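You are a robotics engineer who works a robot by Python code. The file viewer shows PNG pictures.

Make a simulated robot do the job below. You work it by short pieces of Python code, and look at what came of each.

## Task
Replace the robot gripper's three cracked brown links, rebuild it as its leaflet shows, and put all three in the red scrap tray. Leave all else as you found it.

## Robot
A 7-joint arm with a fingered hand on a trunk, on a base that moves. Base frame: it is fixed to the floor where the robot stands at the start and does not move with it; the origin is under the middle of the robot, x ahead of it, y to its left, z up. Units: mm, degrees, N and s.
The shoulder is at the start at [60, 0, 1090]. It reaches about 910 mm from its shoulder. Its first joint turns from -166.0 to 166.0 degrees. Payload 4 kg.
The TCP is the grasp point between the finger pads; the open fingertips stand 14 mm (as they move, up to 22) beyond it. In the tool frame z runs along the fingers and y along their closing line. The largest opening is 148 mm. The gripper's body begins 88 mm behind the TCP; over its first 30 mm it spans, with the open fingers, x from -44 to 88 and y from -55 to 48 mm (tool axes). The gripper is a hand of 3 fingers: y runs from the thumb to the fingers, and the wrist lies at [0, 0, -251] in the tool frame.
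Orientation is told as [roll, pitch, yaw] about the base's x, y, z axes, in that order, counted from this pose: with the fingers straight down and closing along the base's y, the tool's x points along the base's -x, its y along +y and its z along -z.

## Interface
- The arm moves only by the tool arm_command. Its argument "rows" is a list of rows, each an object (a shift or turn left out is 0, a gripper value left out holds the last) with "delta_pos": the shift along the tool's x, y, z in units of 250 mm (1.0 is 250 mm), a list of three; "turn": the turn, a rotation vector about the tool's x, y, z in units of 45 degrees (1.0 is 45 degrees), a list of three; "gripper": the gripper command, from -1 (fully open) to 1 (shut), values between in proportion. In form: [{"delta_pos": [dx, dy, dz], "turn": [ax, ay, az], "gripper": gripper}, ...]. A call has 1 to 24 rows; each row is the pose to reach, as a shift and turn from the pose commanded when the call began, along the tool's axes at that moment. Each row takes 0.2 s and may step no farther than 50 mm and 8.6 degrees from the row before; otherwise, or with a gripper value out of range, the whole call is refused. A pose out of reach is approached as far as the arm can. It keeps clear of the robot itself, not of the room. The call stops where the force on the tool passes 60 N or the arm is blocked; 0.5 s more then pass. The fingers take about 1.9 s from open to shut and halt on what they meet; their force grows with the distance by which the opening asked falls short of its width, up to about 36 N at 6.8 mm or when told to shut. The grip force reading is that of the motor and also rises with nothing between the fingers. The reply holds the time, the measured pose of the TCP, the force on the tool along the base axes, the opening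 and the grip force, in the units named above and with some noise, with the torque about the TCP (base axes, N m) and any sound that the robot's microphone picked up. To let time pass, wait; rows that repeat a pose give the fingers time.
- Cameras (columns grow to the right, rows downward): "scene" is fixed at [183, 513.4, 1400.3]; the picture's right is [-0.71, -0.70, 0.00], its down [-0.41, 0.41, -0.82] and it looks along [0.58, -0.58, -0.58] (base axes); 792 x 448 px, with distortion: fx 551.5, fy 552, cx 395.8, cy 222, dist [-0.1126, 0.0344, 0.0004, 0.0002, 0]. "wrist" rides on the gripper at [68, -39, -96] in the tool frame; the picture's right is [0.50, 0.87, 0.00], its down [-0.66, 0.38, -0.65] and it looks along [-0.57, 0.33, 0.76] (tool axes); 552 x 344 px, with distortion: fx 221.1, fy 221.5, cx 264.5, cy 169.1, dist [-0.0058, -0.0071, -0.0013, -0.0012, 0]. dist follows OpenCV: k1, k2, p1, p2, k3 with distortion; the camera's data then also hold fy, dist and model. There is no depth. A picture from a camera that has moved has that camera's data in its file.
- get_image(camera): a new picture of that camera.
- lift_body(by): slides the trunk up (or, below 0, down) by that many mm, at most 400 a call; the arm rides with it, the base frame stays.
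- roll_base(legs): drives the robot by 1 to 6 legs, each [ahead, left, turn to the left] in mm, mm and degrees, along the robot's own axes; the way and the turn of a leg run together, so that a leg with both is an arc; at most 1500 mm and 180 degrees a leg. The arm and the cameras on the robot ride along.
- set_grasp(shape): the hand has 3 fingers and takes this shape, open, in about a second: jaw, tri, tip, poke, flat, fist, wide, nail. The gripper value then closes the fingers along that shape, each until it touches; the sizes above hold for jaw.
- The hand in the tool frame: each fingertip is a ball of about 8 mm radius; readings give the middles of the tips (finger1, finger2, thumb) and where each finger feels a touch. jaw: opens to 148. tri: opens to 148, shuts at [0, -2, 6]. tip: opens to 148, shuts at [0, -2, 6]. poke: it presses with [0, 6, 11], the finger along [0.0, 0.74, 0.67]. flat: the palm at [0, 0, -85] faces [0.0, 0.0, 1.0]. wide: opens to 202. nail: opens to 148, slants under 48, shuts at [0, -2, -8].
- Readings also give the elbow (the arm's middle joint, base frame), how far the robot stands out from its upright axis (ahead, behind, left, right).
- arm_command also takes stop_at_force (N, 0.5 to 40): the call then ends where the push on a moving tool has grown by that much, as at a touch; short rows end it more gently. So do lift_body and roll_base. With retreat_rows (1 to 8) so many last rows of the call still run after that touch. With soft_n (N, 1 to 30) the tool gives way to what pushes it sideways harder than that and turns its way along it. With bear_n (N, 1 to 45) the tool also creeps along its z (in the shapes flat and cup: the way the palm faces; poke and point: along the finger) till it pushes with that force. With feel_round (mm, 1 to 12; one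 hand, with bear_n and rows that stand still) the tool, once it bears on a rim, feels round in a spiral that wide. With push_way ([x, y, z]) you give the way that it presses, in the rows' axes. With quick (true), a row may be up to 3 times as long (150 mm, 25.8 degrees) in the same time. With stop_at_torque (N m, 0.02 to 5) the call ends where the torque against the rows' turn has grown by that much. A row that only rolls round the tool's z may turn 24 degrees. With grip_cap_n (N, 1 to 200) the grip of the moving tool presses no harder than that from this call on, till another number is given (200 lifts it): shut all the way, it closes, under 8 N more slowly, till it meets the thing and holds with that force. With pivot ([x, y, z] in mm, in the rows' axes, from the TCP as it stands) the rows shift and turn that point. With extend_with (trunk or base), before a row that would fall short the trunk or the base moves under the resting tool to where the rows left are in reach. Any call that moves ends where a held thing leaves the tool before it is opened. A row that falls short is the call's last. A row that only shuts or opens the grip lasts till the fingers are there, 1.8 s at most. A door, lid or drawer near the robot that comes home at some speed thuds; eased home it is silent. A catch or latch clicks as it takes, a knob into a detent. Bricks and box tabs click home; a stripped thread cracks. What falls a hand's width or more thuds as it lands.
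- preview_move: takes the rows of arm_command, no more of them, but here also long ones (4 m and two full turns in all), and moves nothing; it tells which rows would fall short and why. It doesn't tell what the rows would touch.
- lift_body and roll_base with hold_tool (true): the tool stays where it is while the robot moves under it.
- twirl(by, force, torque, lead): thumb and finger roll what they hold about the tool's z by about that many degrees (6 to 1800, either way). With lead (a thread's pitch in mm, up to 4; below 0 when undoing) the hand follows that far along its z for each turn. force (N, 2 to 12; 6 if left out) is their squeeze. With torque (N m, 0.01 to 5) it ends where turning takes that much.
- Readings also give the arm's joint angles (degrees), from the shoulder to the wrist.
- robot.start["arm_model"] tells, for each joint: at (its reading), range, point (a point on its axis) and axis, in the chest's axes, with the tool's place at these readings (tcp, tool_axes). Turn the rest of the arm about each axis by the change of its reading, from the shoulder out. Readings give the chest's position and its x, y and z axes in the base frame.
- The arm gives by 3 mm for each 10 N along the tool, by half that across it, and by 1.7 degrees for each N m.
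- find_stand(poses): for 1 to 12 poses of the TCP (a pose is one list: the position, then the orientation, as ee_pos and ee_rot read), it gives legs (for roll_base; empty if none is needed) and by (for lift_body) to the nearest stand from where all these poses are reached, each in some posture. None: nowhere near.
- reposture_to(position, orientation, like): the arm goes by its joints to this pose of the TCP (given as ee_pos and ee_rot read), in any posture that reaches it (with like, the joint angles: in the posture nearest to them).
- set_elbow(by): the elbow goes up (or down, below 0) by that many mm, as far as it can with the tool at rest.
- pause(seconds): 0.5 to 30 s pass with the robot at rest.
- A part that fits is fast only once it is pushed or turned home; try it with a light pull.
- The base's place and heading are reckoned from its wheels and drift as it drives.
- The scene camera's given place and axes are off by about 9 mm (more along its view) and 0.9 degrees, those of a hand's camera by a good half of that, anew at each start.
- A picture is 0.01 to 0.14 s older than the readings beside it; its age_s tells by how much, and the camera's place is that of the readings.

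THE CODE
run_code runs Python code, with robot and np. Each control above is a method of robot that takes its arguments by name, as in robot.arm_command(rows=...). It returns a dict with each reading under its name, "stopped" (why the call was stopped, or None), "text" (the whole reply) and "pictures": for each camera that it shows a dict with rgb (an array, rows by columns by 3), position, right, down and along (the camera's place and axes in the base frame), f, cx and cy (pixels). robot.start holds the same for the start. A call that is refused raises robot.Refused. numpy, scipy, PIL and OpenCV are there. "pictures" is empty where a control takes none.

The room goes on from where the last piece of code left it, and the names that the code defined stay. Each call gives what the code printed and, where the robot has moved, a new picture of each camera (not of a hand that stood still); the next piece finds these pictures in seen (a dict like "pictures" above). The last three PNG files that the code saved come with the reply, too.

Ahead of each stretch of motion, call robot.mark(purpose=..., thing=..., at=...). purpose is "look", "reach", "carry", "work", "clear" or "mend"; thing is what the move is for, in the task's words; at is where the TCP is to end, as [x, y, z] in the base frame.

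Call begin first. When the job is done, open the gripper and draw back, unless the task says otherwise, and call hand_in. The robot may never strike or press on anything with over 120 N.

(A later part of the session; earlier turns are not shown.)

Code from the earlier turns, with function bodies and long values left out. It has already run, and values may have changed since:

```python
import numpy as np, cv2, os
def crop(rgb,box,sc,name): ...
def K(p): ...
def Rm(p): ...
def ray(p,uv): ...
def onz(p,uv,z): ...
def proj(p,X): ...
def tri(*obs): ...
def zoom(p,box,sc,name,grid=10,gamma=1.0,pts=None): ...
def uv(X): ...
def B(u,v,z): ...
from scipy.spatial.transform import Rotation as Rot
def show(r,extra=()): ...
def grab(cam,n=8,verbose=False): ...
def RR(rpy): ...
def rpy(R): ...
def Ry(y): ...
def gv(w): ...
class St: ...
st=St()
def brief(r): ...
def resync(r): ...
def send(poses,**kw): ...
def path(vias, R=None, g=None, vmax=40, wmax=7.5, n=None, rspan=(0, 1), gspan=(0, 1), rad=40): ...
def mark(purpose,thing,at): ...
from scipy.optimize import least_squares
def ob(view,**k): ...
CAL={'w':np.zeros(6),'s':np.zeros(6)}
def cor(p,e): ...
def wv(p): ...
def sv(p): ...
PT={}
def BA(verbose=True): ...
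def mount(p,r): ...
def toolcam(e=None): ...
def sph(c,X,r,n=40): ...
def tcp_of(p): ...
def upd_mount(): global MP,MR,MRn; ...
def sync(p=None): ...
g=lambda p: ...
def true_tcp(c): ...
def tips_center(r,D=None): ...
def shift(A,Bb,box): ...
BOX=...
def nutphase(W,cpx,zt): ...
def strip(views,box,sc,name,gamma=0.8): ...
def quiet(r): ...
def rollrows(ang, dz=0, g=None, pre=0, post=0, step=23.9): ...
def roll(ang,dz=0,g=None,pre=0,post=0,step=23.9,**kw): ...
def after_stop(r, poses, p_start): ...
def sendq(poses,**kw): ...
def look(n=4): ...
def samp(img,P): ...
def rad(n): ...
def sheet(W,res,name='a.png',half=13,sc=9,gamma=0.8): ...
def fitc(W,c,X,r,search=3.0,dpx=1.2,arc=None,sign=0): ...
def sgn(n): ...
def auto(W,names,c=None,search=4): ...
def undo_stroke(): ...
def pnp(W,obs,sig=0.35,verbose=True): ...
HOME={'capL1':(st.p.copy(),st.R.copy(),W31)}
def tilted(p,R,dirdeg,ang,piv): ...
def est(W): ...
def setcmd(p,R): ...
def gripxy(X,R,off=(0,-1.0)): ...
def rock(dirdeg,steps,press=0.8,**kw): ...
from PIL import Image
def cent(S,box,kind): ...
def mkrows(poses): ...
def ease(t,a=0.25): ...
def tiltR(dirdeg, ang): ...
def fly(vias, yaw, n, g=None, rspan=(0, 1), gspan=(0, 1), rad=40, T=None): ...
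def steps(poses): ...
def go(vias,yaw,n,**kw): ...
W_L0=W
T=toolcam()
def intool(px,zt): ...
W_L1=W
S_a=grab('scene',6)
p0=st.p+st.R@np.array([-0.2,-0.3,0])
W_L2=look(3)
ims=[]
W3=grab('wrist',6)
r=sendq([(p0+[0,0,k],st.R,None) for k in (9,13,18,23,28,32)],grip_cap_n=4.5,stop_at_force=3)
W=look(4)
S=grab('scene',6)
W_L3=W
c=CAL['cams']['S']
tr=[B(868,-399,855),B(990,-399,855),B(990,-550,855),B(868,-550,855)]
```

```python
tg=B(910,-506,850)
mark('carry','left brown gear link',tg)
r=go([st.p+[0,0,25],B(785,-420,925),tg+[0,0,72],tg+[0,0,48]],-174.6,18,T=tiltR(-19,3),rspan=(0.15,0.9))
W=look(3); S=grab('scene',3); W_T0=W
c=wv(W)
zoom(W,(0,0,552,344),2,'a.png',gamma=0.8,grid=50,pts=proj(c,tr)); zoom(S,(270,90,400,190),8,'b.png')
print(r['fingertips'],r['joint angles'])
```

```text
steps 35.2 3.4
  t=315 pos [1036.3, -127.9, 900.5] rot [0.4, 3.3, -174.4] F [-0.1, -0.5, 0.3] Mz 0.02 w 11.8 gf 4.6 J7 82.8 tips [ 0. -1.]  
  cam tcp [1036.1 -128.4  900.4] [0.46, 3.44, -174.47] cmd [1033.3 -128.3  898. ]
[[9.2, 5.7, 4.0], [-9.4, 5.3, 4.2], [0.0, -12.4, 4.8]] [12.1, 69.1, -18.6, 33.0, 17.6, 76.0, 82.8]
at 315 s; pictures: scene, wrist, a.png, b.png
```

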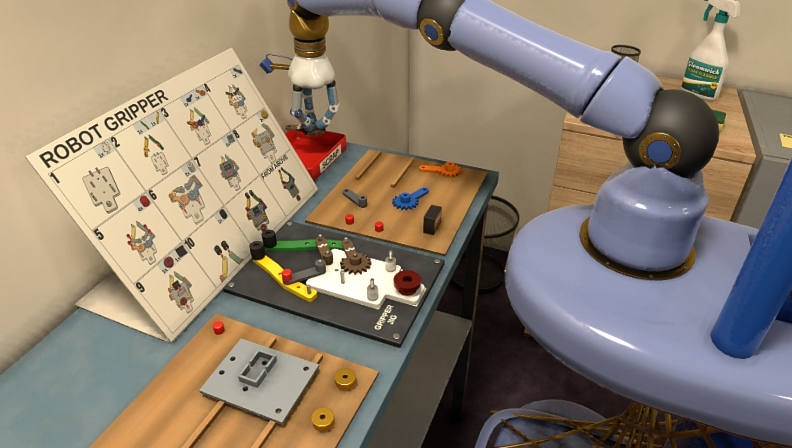

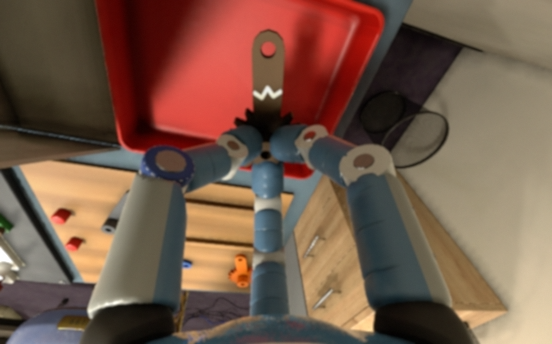

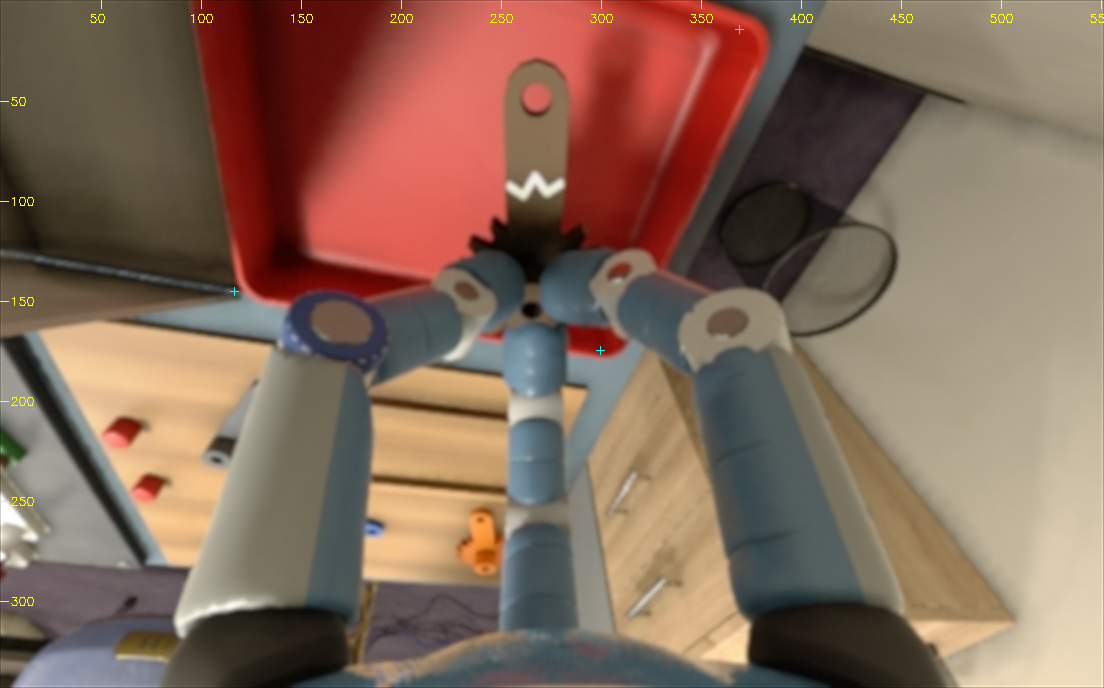

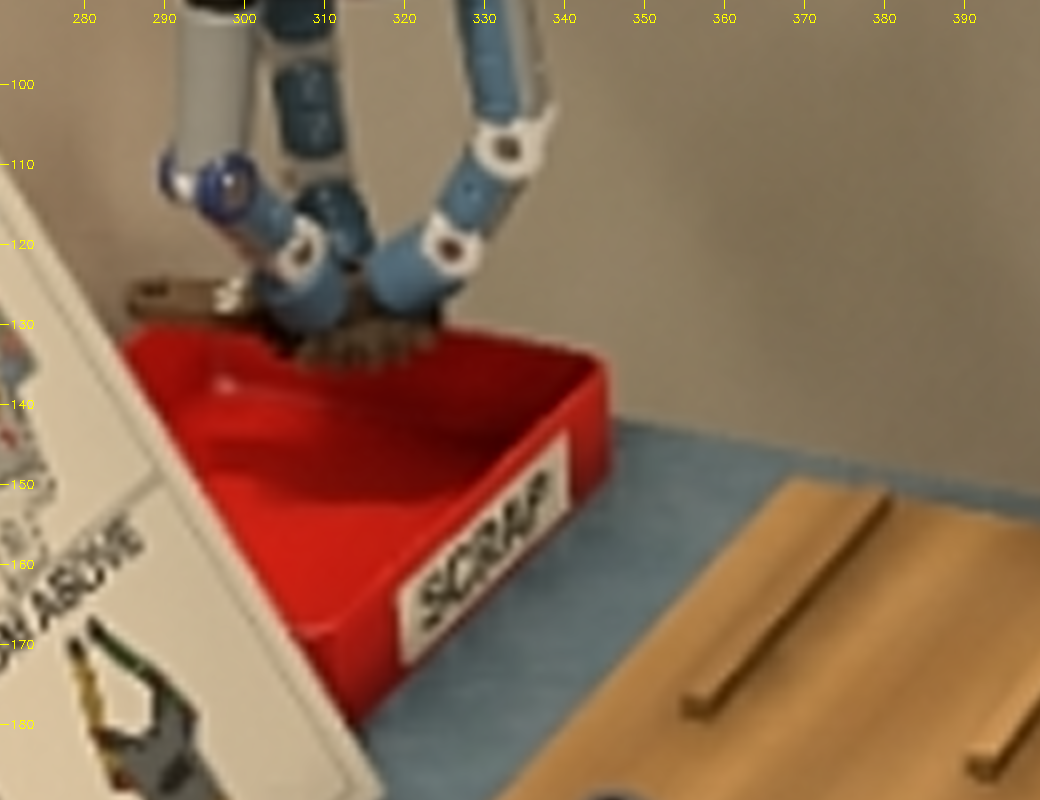

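```python
for nm,px,z in (('rim nl',(121,148),855),('rim nr',(311,179),855),('rim fr',(386,11),855),('floor nl',(152,129),824),('floor fr',(357,20),824),('floor r',(318,115),824),('rim l',(98,2),855)):
    print(nm,uv(onz(c,px,z)).round(0))
print(uv(est(W)[0]))
cs=CAL['cams']['S']
def tri2(obs):
    A=np.zeros((3,3)); b=np.zeros(3)
    for cam,px in obs:
        d=ray(cam,px); d=d/np.linalg.norm(d); M=np.eye(3)-np.outer(d,d); A+=M; b+=M@np.array(cam['position'])
    return np.linalg.solve(A,b)
print('floor fr',uv(tri2([(c,(357,20)),(cs,(297.5,137.8))])),'rim nr',uv(tri2([(c,(311,179)),(cs,(345.5,133.5))])))
```

```text
rim nl [ 866. -402.  855.]
rim nr [ 865. -562.  855.]
rim fr [ 994. -559.  855.]
floor nl [ 869. -415.  824.]
floor fr [ 986. -557.  824.]
floor r [ 914. -557.  824.]
rim l [ 961. -404.  855.]
[ 912.7 -507.   900.4]
floor fr [ 987.8 -554.3  827. ] rim nr [ 869.4 -558.6  857.7]
at 315 s; pictures: none, as the robot has not moved
```

```python
tg=B(912,-511,851)
r=sendq(path([tg+[0,0,20],tg],n=4,rad=10))
r=sendq([(tg+[0,0,-k],st.R,None) for k in (3,6,9)],stop_at_force=1.5)
p0=st.p.copy()
mark('clear','left brown gear link',p0+[0,0,45])
r=sendq([(p0+[0,0,1],st.R,gv(16)),(p0+[0,0,1],st.R,gv(21)),(p0+[0,0,1],st.R,gv(26)),(p0+[0,0,3],st.R,gv(27)),(p0+[0,0,12],st.R,gv(27))])
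W=look(3); S=grab('scene',3)
zoom(W,(100,0,440,210),3,'a.png',gamma=0.8,grid=50); zoom(S,(270,90,400,190),8,'b.png')
```

```text
t=316 pos [1040.3, -132.9, 853.2] rot [0.4, 3.3, -174.4] F [0.6, -0.5, -0.5] Mz 0.02 w 12.0 gf 4.8 J7 82.4 tips [-0.1 -1.1]  
  t=318 pos [1040.5, -132.2, 844.8] rot [0.4, 3.5, -174.3] F [0.0, 0.3, 0.8] Mz 0.0 w 11.5 gf 4.4 J7 82.3 tips [ 0. -1.]  stopped in row 3: the force on the tool changed by as much as was asked; the commanded pose now lies on the ro
  t=320 pos [1040.7, -133.2, 854.2] rot [0.5, 3.5, -174.4] F [0.0, 0.5, -0.2] Mz -0.01 w 26.4 gf 0.1 J7 82.5 tips [-0.  -0.6]  
  cam tcp [1042.1 -131.8  854.6] [0.38, 3.49, -174.52] cmd [1037.  -132.1  856.8]
at 320 s; pictures: scene, wrist, a.png, b.png
```

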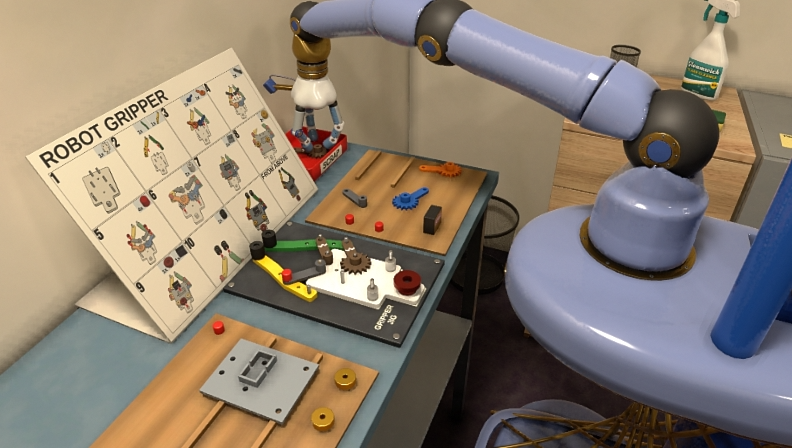

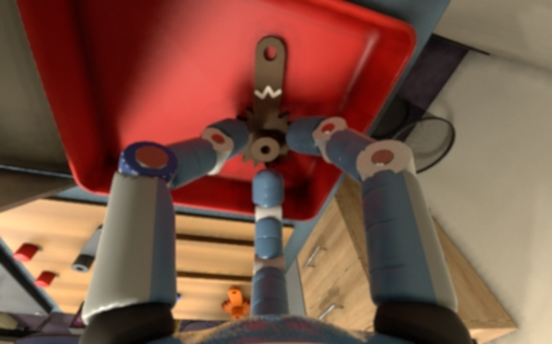

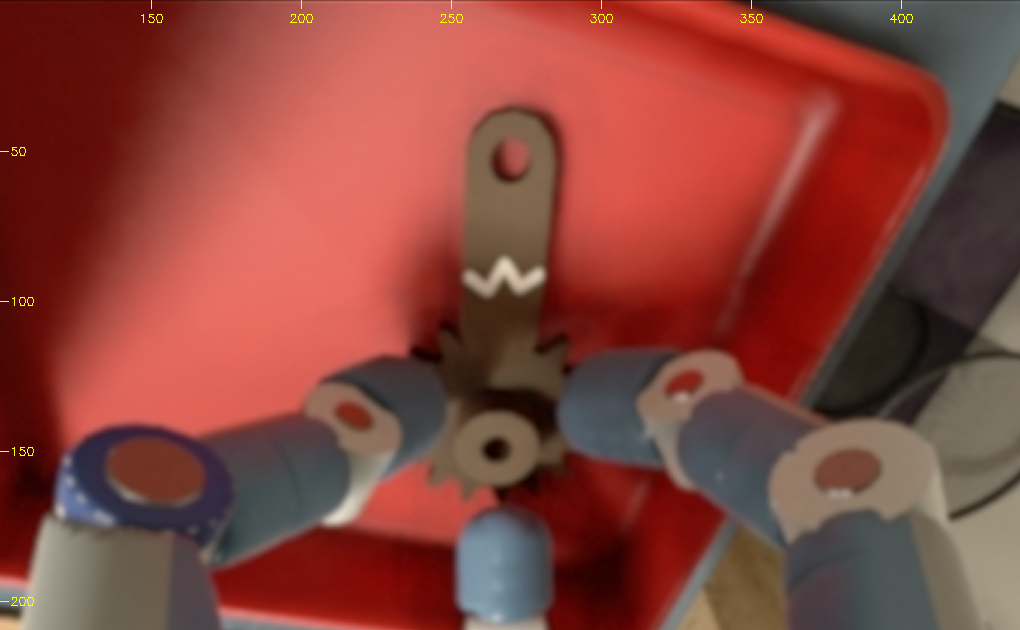

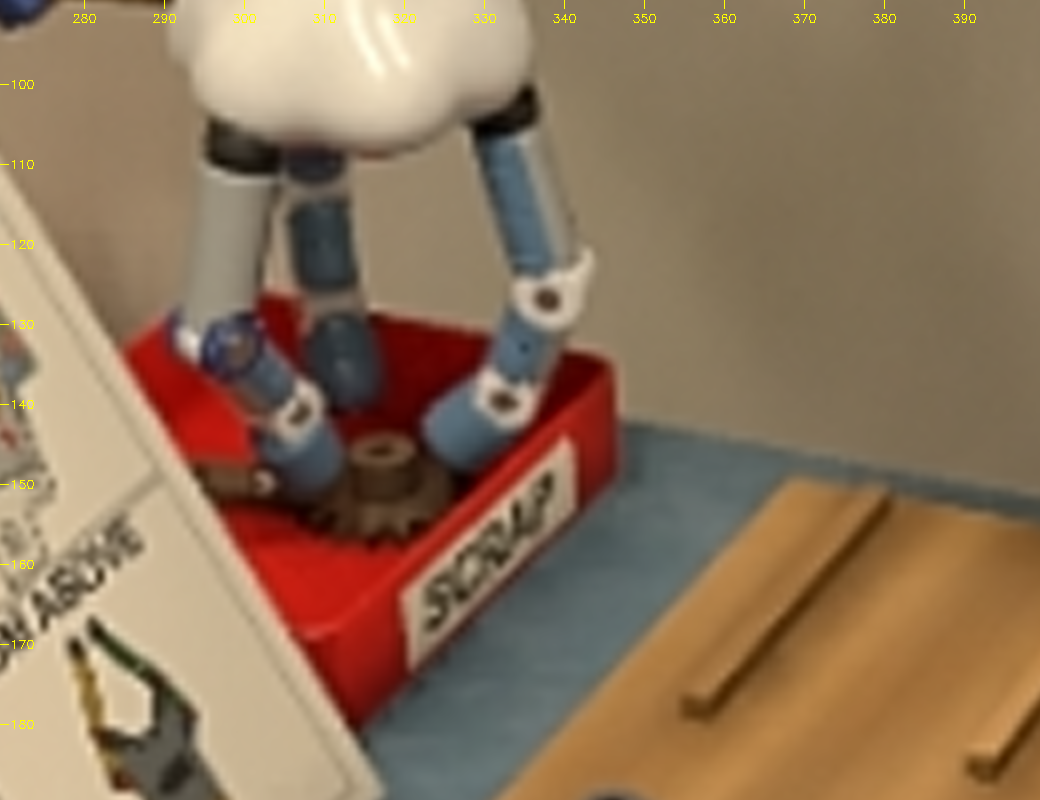

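```python
R=Ry(-174.6); tgt=np.r_[gripxy(PT['orange'],R),869.0]
mark('reach','orange gear link',np.r_[tgt[:2],846])
r=go([st.p+[0,0,50],tgt+[0,0,36],tgt],-174.6,13,rad=30,rspan=(0.15,0.8))
W=look(5); W_O0=W
c=wv(W)
zoom(W,(190,10,350,200),5,'a.png',gamma=0.8,grid=20,pts=proj(c,[PT['orange'],PT['orangeE']]))
print(proj(c,[PT['orange'],PT['orangeE']]))
```

```text
steps 35.8 0.5
  t=323 pos [786.0, -261.0, 866.4] rot [0.3, 0.1, -174.6] F [-0.6, 0.2, 0.5] Mz 0.01 w 26.1 gf 0.0 J7 57.4 tips [-0.  -0.6]  
  cam tcp [ 786.  -260.8  867.9] [0.35, 0.28, -174.6] cmd [ 786.  -261.4  869. ]
[[267.1 134.6]
 [267.5  38.9]]
at 323 s; pictures: scene, wrist, a.png
```

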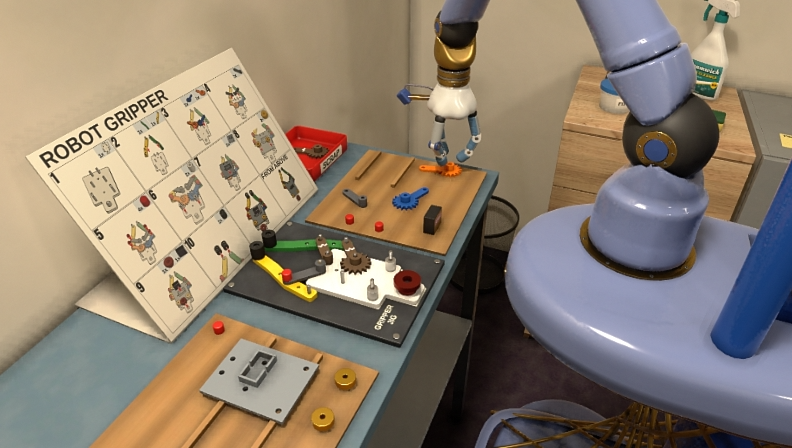

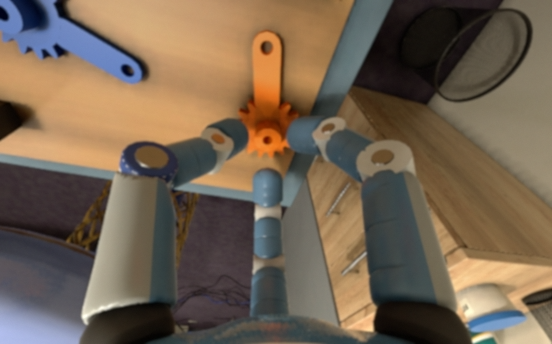

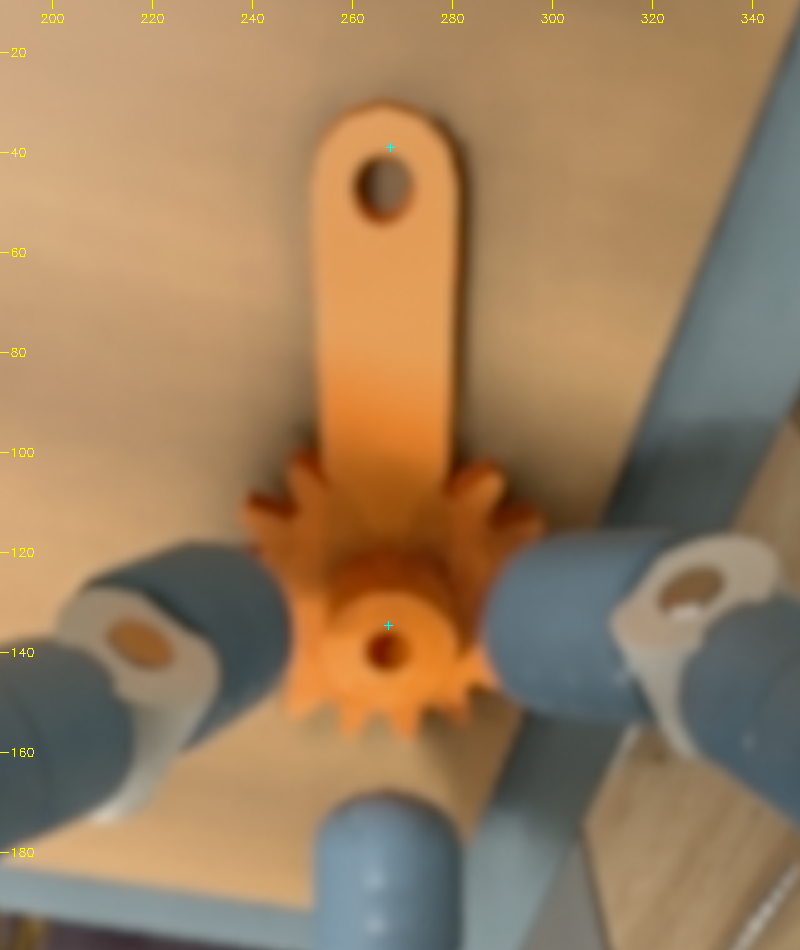

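```python
def fitt(W,px,zt,r,search=2.5,sign=0,arc=None):
    X=intool(px,zt); q,ring=fitc(W,T,X,r,search,sign=sign,arc=arc); return q,intool(q,zt),ring
for zt in (20,22.6,25):
    q1,h,r1=fitt(W,(267.2,139.5),zt,2.9,sign=1); q2,e,r2=fitt(W,(266.4,47),zt+12.6,3.5)
    print(zt,q1.round(2),h.round(2),q2.round(2),e.round(2),np.linalg.norm((e-h)[:2]).round(2),np.degrees(np.arctan2(*(e-h)[1::-1])).round(2))
q3,hh,r3=fitt(W,(267.2,139.5),22.6,9.0); print(q3,hh)
q1,h,r1=fitt(W,(267.2,139.5),22.6,2.9,sign=1); q2,e,r2=fitt(W,(266.4,47),35.2,3.5)
zoom(W,(235,25,300,160),7,'a.png',gamma=0.9,pts=list(r1[::6])+list(r2[::6])+list(r3[::4]))
# the old link, as gripped
for WW,nm in ((W_L2,'L2'),(W_L3,'L3')):
    q2b,eb,_=fitt(WW,(268.7,50.5),15,3.5); print(nm,q2b,eb)
print(intool((265.8,152.7),2.2),intool((266.6,49.5),14.8))
```

```text
20 [266.9 139.9] [-2.   0.4 20. ] [266.5  47.4] [ 42.5 -25.8  32.6] 51.62 -30.47
22.6 [266.9 139.9] [-3.4  1.3 22.6] [266.4  47.5] [ 42.  -25.5  35.2] 52.71 -30.48
25 [266.9 139.9] [-4.8  2.1 25. ] [266.4  47.5] [ 41.5 -25.2  37.6] 53.77 -30.46
[267.6 139.9] [-3.2  1.7 22.6]
L2 [268.8  51.4] [ 44.8 -26.1  15. ]
L3 [268.7  51. ] [ 45.  -26.2  15. ]
[ 0.1 -1.9  2.2] [ 45.1 -27.5  14.8]
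at 323 s; pictures: a.png
```

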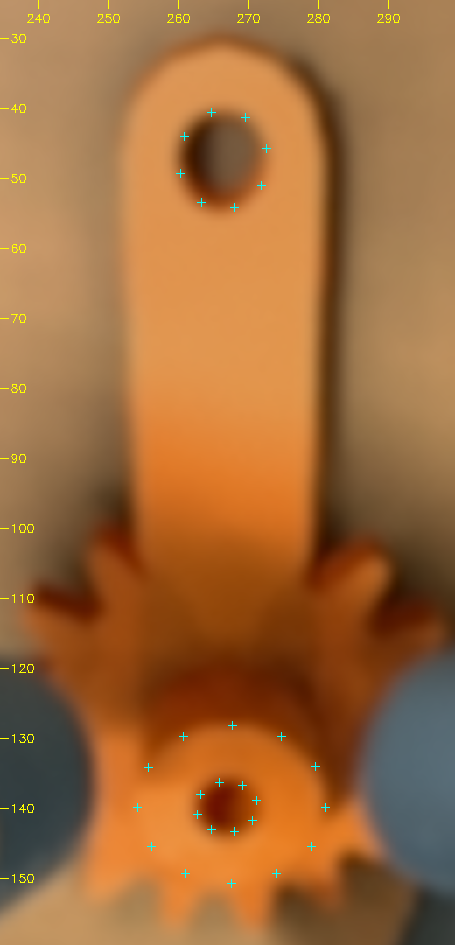

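```python
d=st.R@np.array([-2.3,2.1,0]); d[2]=0
tgt=st.p+d+[0,0,-19.6]
r=sendq(path([tgt+[0,0,9],tgt],n=4,rad=8),stop_at_force=1.5)
W=look(3); W_O1=W
for zt in (1,2.5):
    q1,h,r1=fitt(W,proj(T,[-.3,-1.2,zt])[0],zt,2.9,4,sign=1); q2,e,r2=fitt(W,(267,50),zt+12.6,3.5,4)
    print(zt,q1.round(2),h.round(2),q2.round(2),e.round(2),np.linalg.norm((e-h)[:2]).round(2),np.degrees(np.arctan2(*(e-h)[1::-1])).round(2))
zoom(W,(190,10,350,200),5,'a.png',gamma=0.9,grid=20,pts=list(r1[::6])+list(r2[::6]))
print(r.get('touch'))
```

```text
t=324 pos [786.7, -263.4, 847.8] rot [0.3, 0.2, -174.6] F [-0.6, 0.9, -1.0] Mz 0.02 w 26.1 gf 0.1 J7 55.9 tips [-0.  -0.6]  
  cam tcp [ 786.  -263.9  847.7] [0.32, 0.23, -174.66] cmd [ 784.  -263.7  849.4]
1 [261.9 156.6] [-2.7 -2.9  1. ] [271.   46.1] [ 47.6 -26.5  13.6] 55.52 -25.16
2.5 [261.9 156.6] [-3.7 -2.4  2.5] [271.1  46.1] [ 47.3 -26.3  15.1] 56.38 -25.16
[None, None, [-0.2, -22.7, 14.8]]
at 324 s; pictures: scene, wrist, a.png
```

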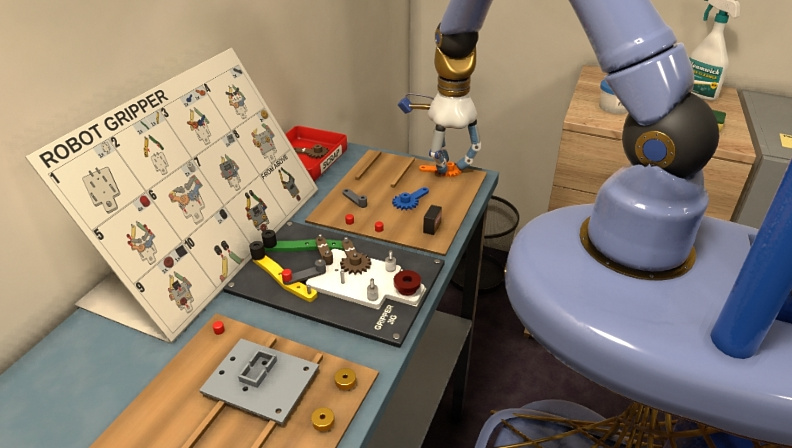

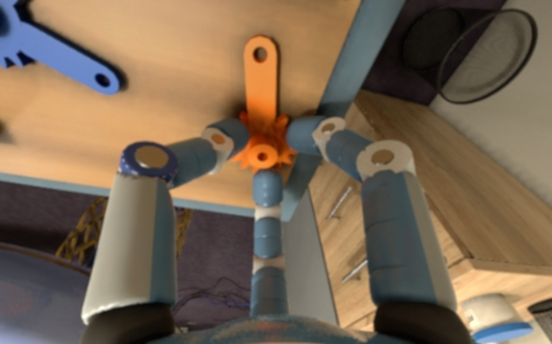

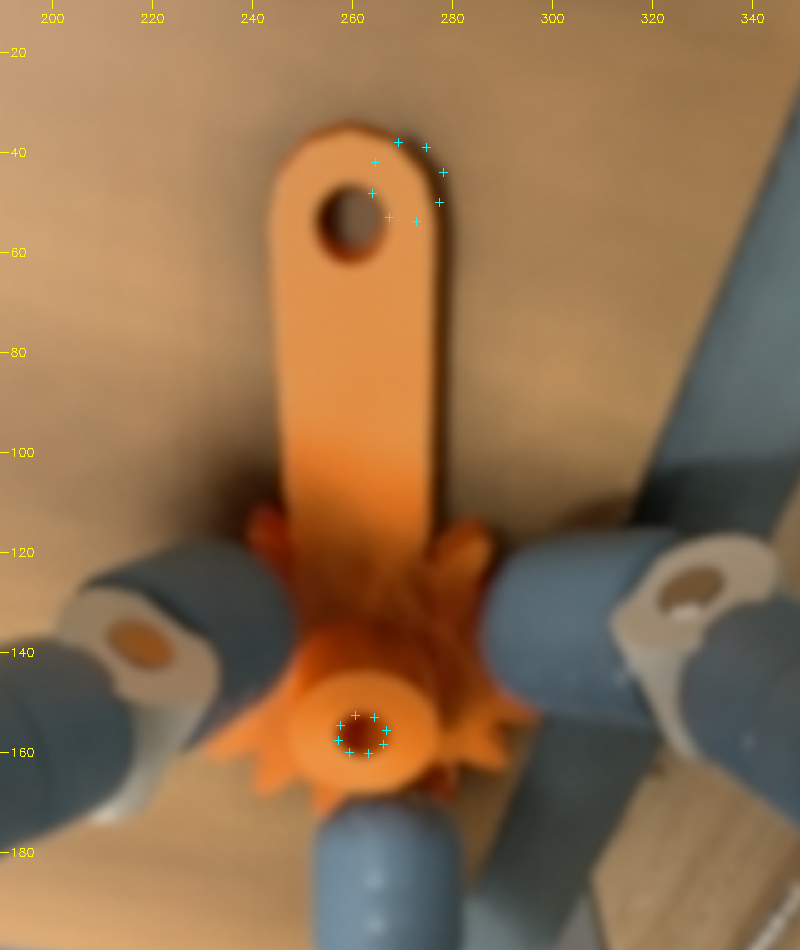

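```python
p0=st.p+st.R@np.array([-2.4,-1.6,0])+[0,0,0.4]
r=sendq([(p0,st.R,gv(22)),(p0,st.R,1.0),(p0,st.R,1.0)],grip_cap_n=4.5)
print(r['fingertips'],r.get('touch'))
R=Ry(-140); above=HOME['GL'][0]+[0,0,36]
mark('carry','orange gear link',HOME['GL'][0])
r=sendq([(p0+[0,0,k],st.R,None) for k in (2,6,12)])
W=look(3); W_O2=W
zoom(W,(190,10,350,200),5,'a.png',gamma=0.9,grid=20)
print(r['fingertips'],r.get('touch'))
```

```text
t=326 pos [783.7, -262.5, 848.9] rot [0.3, 0.2, -174.6] F [-0.36, -0.06, 0.03] Mz 0.0 w 19.5 gf 4.5 J7 56.0 tips [ 0.1 -0.9]  
[[12.4, 7.4, 4.0], [-12.8, 6.4, 4.1], [-0.1, -15.8, 5.1]] [[6.9, 2.1, 3.7], [-8.2, 2.9, 5.5], [-0.2, -9.7, 5.0]]
  t=326 pos [783.5, -261.5, 859.5] rot [0.3, 0.2, -174.6] F [0.0, 0.2, -0.8] Mz -0.05 w 19.2 gf 4.7 J7 56.6 tips [-0.7 -0.8]  
  cam tcp [ 783.4 -262.8  859.3] [0.38, 0.3, -174.54] cmd [ 781.4 -262.3  861.8]
[[12.1, 7.0, 5.5], [-13.5, 7.1, 5.5], [-0.1, -15.8, 5.1]] [[6.8, 3.2, 4.0], [-8.0, 2.3, 5.1], [0.2, -10.1, 4.4]]
at 327 s; pictures: scene, wrist, a.png
```

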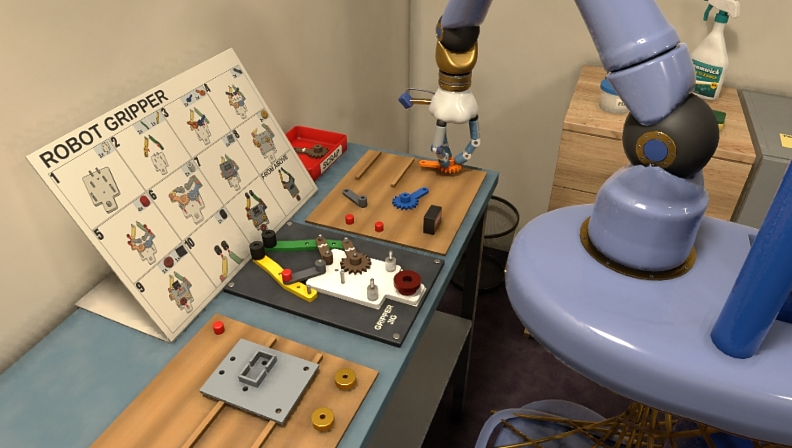

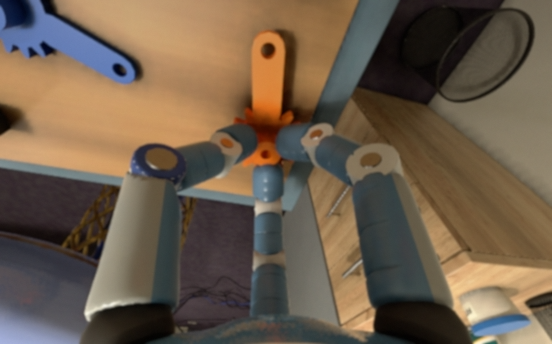

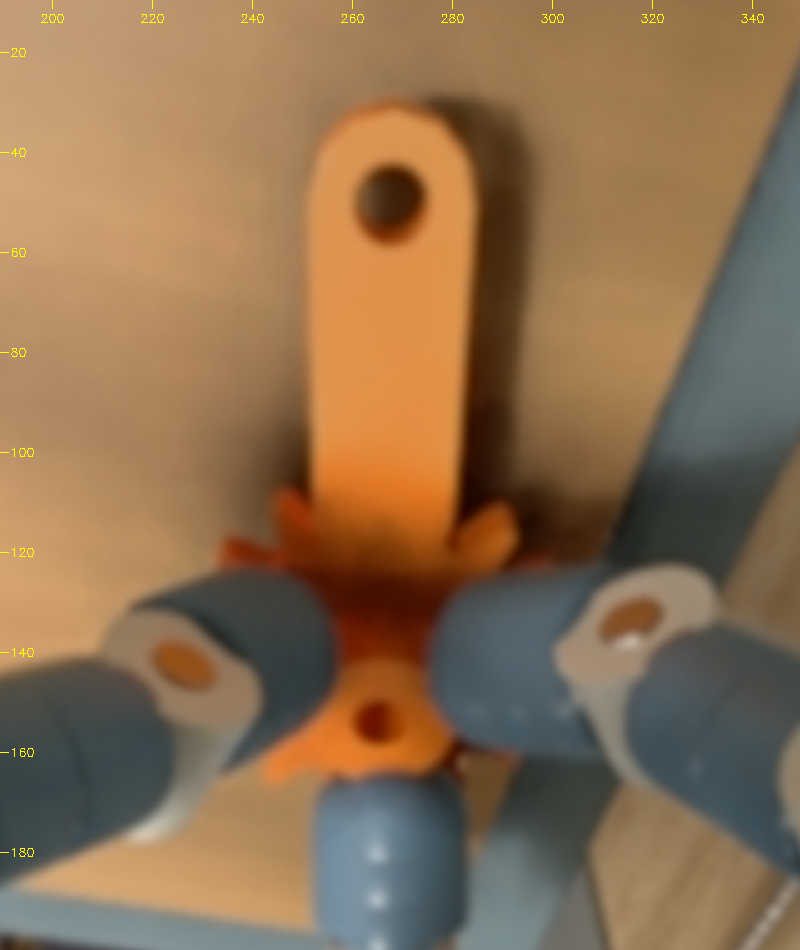

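```python
above=HOME['GL'][0]+[0,0,32]
r=go([st.p+[0,0,52],above+[0,0,20],above],-140,16,rad=30,rspan=(0.15,0.85))
W=look(6); W_O3=W
ims=[]
for WW in (W_L3,W):
    zoom(WW,(200,0,380,190),4,'t.png',gamma=0.8,grid=20); ims.append(np.array(Image.open('t.png')))
Image.fromarray(np.hstack(ims)).save('a.png')
```

```text
steps 37.0 4.1
  t=330 pos [684.0, 113.2, 890.7] rot [0.5, 0.0, -140.2] F [-0.1, -0.7, 0.0] Mz 0.01 w 19.4 gf 4.7 J7 87.7 tips [-0.9 -1.2]  
  cam tcp [685.2 113.9 890.9] [0.48, -0.11, -140.15] cmd [681.9 113.2 892.6]
at 330 s; pictures: scene, wrist, t.png, a.png
```

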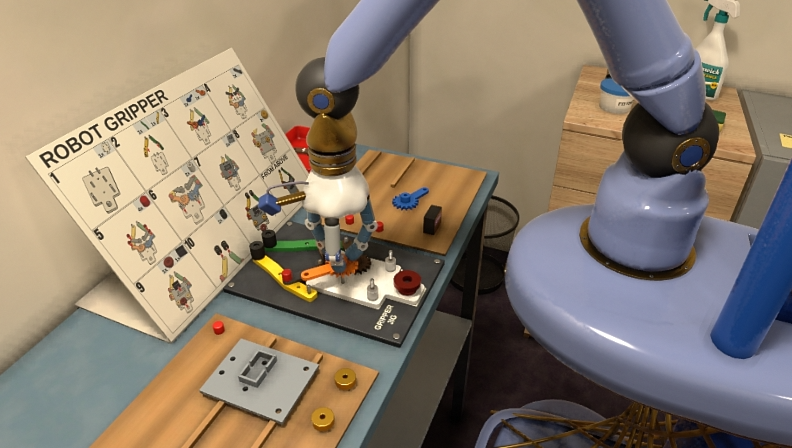

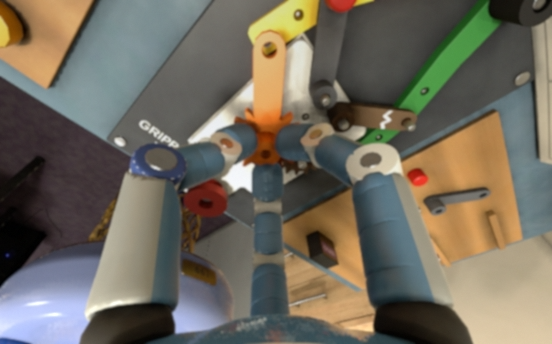

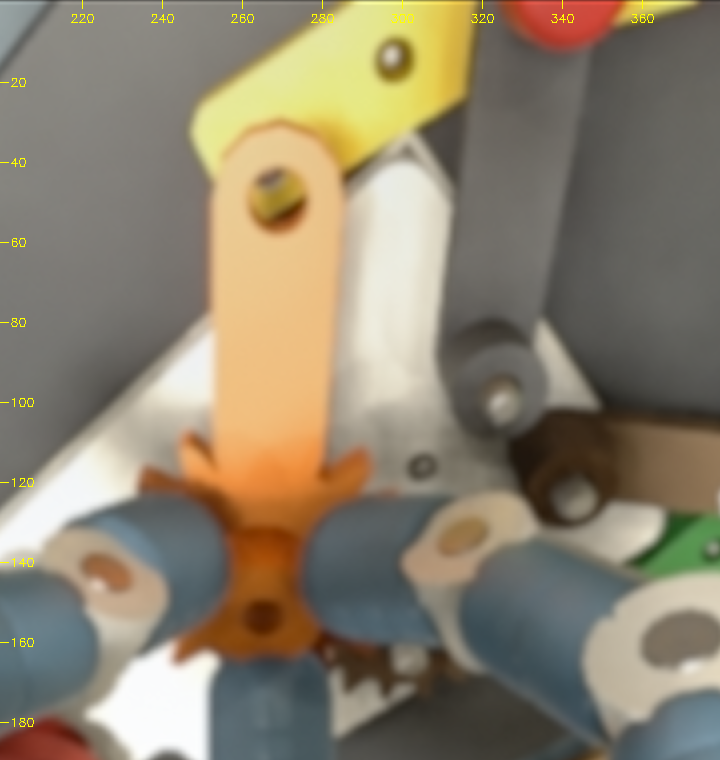

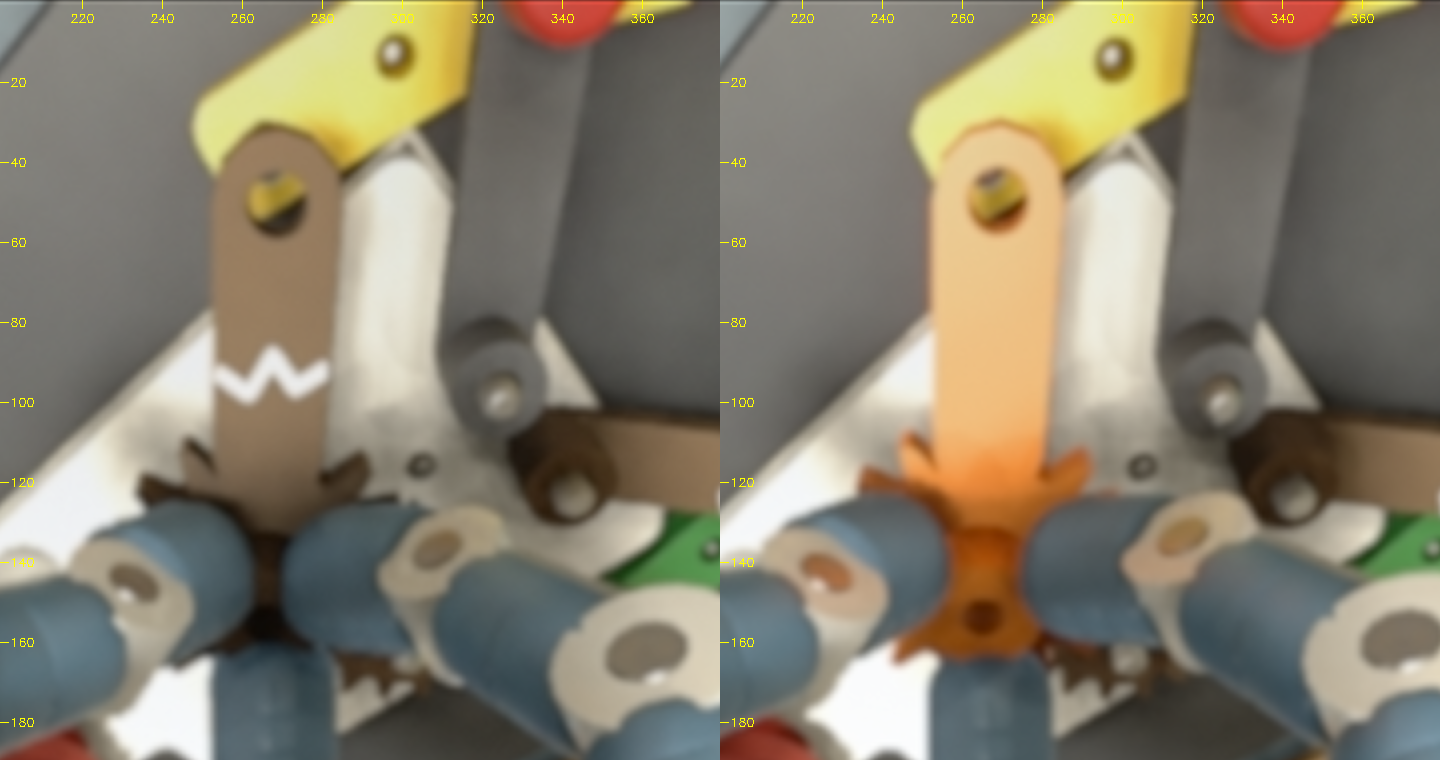

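```python
def gray(W): return cv2.GaussianBlur(np.sqrt(cv2.cvtColor(np.clip(np.asarray(W['rgb']),0,255).astype(np.float32),cv2.COLOR_RGB2GRAY)),(0,0),0.5)
def plan_view(W,c,X,r,res=0.3,g=None):
    s=np.arange(-r,r+1e-6,res); a,b=np.meshgrid(s,s); P=np.array(X)+np.c_[a.ravel(),b.ravel(),0*a.ravel()]
    q=proj(c,P).reshape(len(s),len(s),2).astype(np.float32)
    return cv2.remap(gray(W) if g is None else g,q[...,0],q[...,1],cv2.INTER_CUBIC,borderMode=cv2.BORDER_REPLICATE)
def track(Wr,cr,W,c,X,r,search=4,res=0.3):
    A=plan_view(Wr,cr,X,r,res); n=int(search/res); Bv=plan_view(W,c,X,r+n*res,res)
    m=cv2.matchTemplate(Bv,A,cv2.TM_CCOEFF_NORMED); j,i=np.unravel_index(m.argmax(),m.shape)
    sub=lambda a,b,c_: 0.5*(a-c_)/(a-2*b+c_)
    di=sub(*m[j,i-1:i+2]) if 0<i<m.shape[1]-1 else 0; dj=sub(*m[j-1:j+2,i]) if 0<j<m.shape[0]-1 else 0
    return proj(c,np.array(X)+[(i+di-n)*res,(j+dj-n)*res,0])[0],float(m.max())
def solvecam(W,P,px,sig=0.3,sr=0.08):
    c0=wv(W)
    def mk(e):
        q=dict(c0); Rw=Rot.from_rotvec(np.radians(e[:3])).as_matrix(); q['position']=c0['position']+e[3:]; q['right'],q['down'],q['along']=Rm(c0)@Rw.T; return q
    s=least_squares(lambda e: np.r_[((proj(mk(e),P)-px)/sig).ravel(),e[:3]/sr,e[3:]/1.5],np.zeros(6),loss='soft_l1')
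    return mk(s.x)
def reg(Wr,cr,W,feats,mincc=0.8,verbose=True):
    c=wv(W); c0=c
    for it in range(2):
        P=[];px=[];nm=[]
        for k,(X,r) in feats.items():
            q0=proj(c,X)[0]
            if not(5<q0[0]<547 and 5<q0[1]<339): continue
            q,cc=track(Wr,cr,W,c,X,r,search=4 if it==0 else 2)
            if cc>mincc: P.append(X);px.append(q);nm.append((k,round(cc,2)))
        c=solvecam(W,np.array(P),np.array(px))
    if verbose: print('  reg',[(k,cc,np.round(e,1).tolist()) for (k,cc),e in zip(nm,proj(c,np.array(P))-np.array(px))],'tcp',true_tcp(c)[0].round(2).tolist())
    return c
cL1=wv(W_L1); print(true_tcp(cL1)[0])
zoom(W_L1,(60,0,552,280),3,'a.png',gamma=0.8,grid=20)
```

```text
[684.2 114.1 859. ]
at 330 s; pictures: a.png
```

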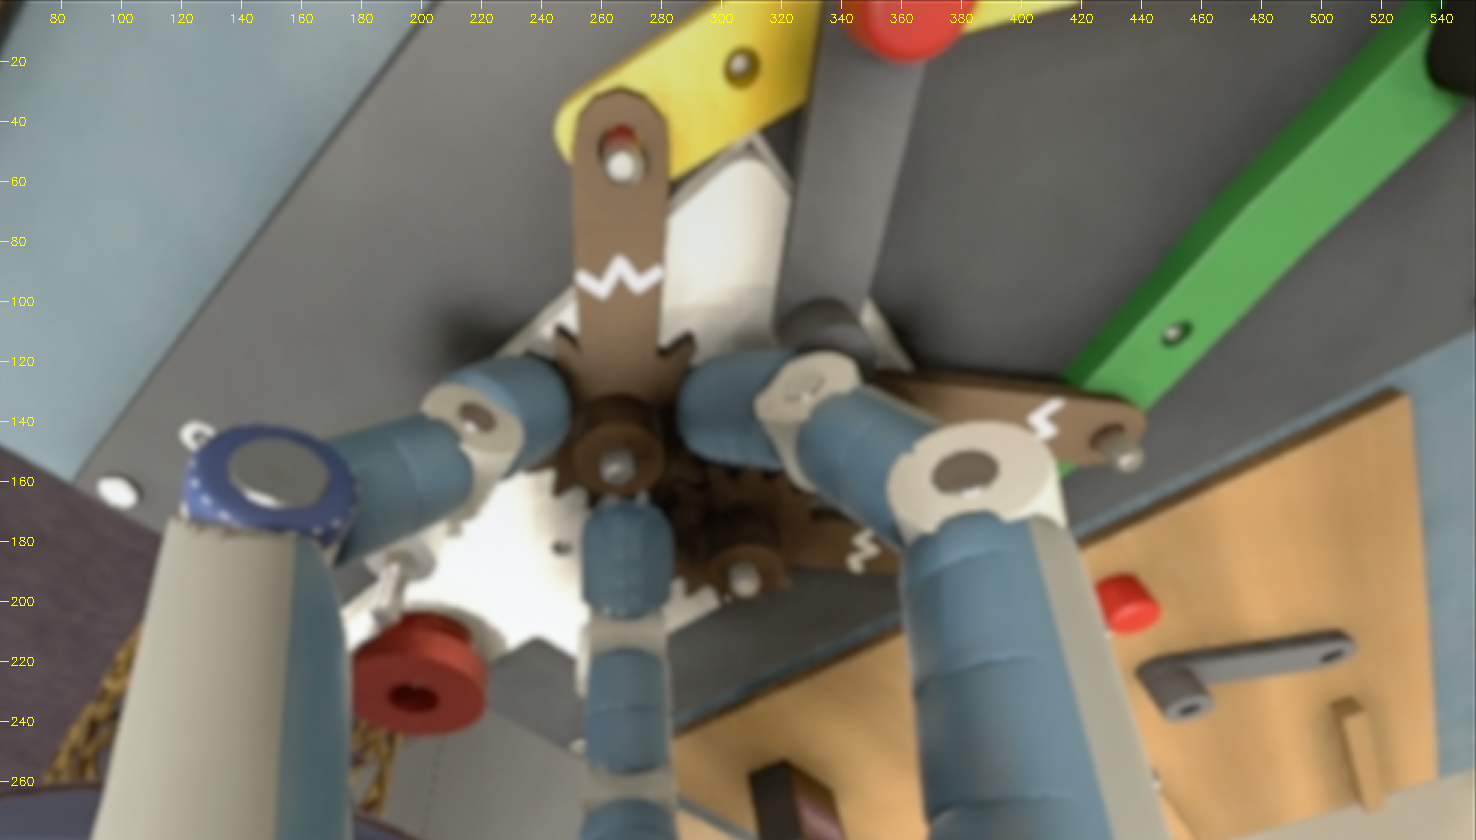

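```python
F=lambda c,px,z,r:(onz(c,px,z),r)
fixL={'scr':F(cL1,(99,164),832.2,7),'bcorner':F(cL1,(529,131),826,10),'greyE':F(cL1,(503,217),832.4,9),'greyH':F(cL1,(455,235),844.4,8),'gh':F(cL1,(452,110),838.8,6),'yh':F(cL1,(306.5,22),838.8,6),'knob':F(cL1,(198,231),859,11),'corner':F(cL1,(310,50),838.8,6),'crack':F(cL1,(408,138),844.8,5)}
cL0=reg(W_L1,cL1,W_L0,fixL); cL2=reg(W_L1,cL1,W_L2,fixL); cL3=reg(W_L1,cL1,W_L3,fixL); cO3=reg(W_L1,cL1,W_O3,fixL)
print('gear pin top',uv(tri2([(cL0,(264.3,137.0)),(cL1,(265.4,155.5))])),uv(onz(cL0,(264.3,137.0),860.5)),uv(onz(cL1,(265.4,155.5),860.5)),uv(onz(cL2,(267.6,157),860.5)))
print('hub',uv(onz(cL0,(264.7,134.3),857.2)),uv(onz(cL1,(265.8,152.7),857.2)))
print('finger pin top',uv(onz(cL0,(265,47.5),853)),uv(onz(cL1,(266.6,55),853)))
print('hL',uv(onz(cL0,(326.5,108.5),860.5)),uv(onz(cL3,(324.8,99.3),860.5)),uv(onz(cO3,(325,99.7),860.5)))
def held(W,c,hub0,end0,zt0=2.0,L=52.0,re=3.5):
    q1,h,r1=fitt(W,hub0,zt0,2.9,3,sign=1); q2,e,r2=fitt(W,end0,zt0+12.6,re,3)
    f=lambda z: np.linalg.norm((intool(q2,z+12.6)-intool(q1,z))[:2])-L
    from scipy.optimize import brentq
    z=brentq(f,-15,40); h=intool(q1,z); e=intool(q2,z+12.6); p,R=true_tcp(c)
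    print('  held px',q1.round(1),q2.round(1),'zt',round(z,1),'hub',h.round(2),'end',e.round(2),'dir',np.degrees(np.arctan2(*(e-h)[1::-1])).round(2))
    return p+R@(h+[0,0,18.6]),p+R@(e+[0,0,6]),h,e
hb,eb,h,e=held(W_O3,cO3,(265,154),(268.5,50)); print('hub bottom',uv(hb),'end bottom',uv(eb))
```

```text
reg [('scr', 0.98, [0.1, 0.1]), ('bcorner', 0.99, [0.0, -0.1]), ('greyE', 0.99, [-0.1, 0.2]), ('greyH', 0.99, [-0.0, 0.1]), ('gh', 0.99, [0.0, 0.0]), ('yh', 0.94, [0.3, -0.1]), ('knob', 0.98, [0.1, -0.4]), ('corner', 0.99, [-0.4, -0.0]), ('crack', 0.97, [-0.1, 0.2])] tcp [685.05, 116.03, 882.01]
  reg [('scr', 1.0, [0.0, 0.1]), ('bcorner', 1.0, [0.1, -0.0]), ('greyE', 1.0, [-0.1, -0.1]), ('greyH', 1.0, [-0.0, 0.0]), ('gh', 1.0, [-0.0, 0.0]), ('yh', 1.0, [0.1, -0.1]), ('knob', 0.94, [-0.0, 0.0]), ('corner', 1.0, [-0.0, 0.1]), ('crack', 0.97, [-0.1, -0.1])] tcp [683.13, 114.82, 858.73]
  reg [('scr', 0.97, [-0.0, 0.2]), ('bcorner', 0.98, [-0.1, -0.1]), ('greyE', 0.99, [-0.0, 0.2]), ('greyH', 0.99, [-0.0, 0.1]), ('gh', 0.99, [0.1, 0.0]), ('yh', 0.93, [0.2, -0.1]), ('knob', 0.96, [0.2, -0.6]), ('corner', 0.99, [-0.5, -0.1]), ('crack', 0.97, [0.0, 0.2])] tcp [684.02, 114.2, 889.81]
  reg [('scr', 0.97, [0.0, 0.0]), ('bcorner', 0.98, [0.1, -0.1]), ('greyE', 0.99, [-0.1, 0.3]), ('greyH', 0.99, [-0.0, 0.1]), ('gh', 0.98, [-0.0, 0.1]), ('yh', 0.92, [0.1, -0.1]), ('knob', 0.97, [0.2, -0.7]), ('corner', 0.98, [-0.7, -0.1]), ('crack', 0.97, [0.0, 0.2])] tcp [684.24, 114.85, 889.75]
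gear pin top [ 675.4 -149.6  857.6] [ 676.6 -148.1  860.5] [ 677.  -147.9  860.5] [ 676.7 -148.3  860.5]
hub [ 676.8 -148.3  857.2] [ 676.9 -148.5  857.2]
finger pin top [ 711.3 -110.5  853. ] [ 711.3 -110.5  853. ]
hL [ 717.7 -158.4  860.5] [ 717.9 -158.1  860.5] [ 718.1 -158.1  860.5]
  held px [265.3 153.8] [268.8  49.7] zt 1.3 hub [-0.2 -2.1  1.3] end [ 45.7 -26.6  13.9] dir -28.12
hub bottom [ 676.7 -148.1  869.8] end bottom [ 712.9 -110.7  869.5]
at 330 s; pictures: none, as the robot has not moved
```

```python
R=Ry(-138.7); p0=st.p.copy(); st.yaw=-138.7
r=sendq([(p0+[0,0,-k],R,None) for k in (3,7,11,15.5)],stop_at_force=1.5)
W=look(5); c=reg(W_L1,cL1,W,fixL)
hb,eb,h,e=held(W,c,(265.3,153.8),(268.8,49.7)); print('hub bottom',uv(hb),'end bottom',uv(eb))
zoom(W,(190,10,350,200),5,'a.png',gamma=0.9,grid=20)
S=grab('scene',4); zoom(S,(270,230,390,310),8,'b.png',gamma=0.7)
```

```text
t=331 pos [683.2, 112.9, 873.0] rot [0.5, 0.0, -139.0] F [-0.2, -0.4, -0.3] Mz -0.03 w 19.4 gf 4.3 J7 86.2 tips [-0.9 -1.2]  
  cam tcp [684.8 113.5 873.2] [0.38, -0.07, -138.88] cmd [681.9 113.2 877.1]
  reg [('scr', 1.0, [0.1, 0.1]), ('bcorner', 0.99, [0.0, 0.0]), ('greyE', 0.99, [0.1, 0.1]), ('greyH', 1.0, [0.0, 0.1]), ('gh', 0.99, [-0.0, 0.1]), ('yh', 0.99, [-0.0, -0.2]), ('knob', 0.99, [0.1, -0.3]), ('corner', 1.0, [-0.1, -0.1]), ('crack', 0.97, [-0.1, 0.2])] tcp [684.03, 114.35, 871.74]
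  held px [265.1 153.8] [269.   49.6] zt 1.3 hub [-0.2 -2.2  1.3] end [ 45.8 -26.6  13.9] dir -27.92
hub bottom [ 676.2 -148.3  851.8] end bottom [ 711.7 -110.3  851.6]
at 331 s; pictures: scene, wrist, a.png, b.png
```

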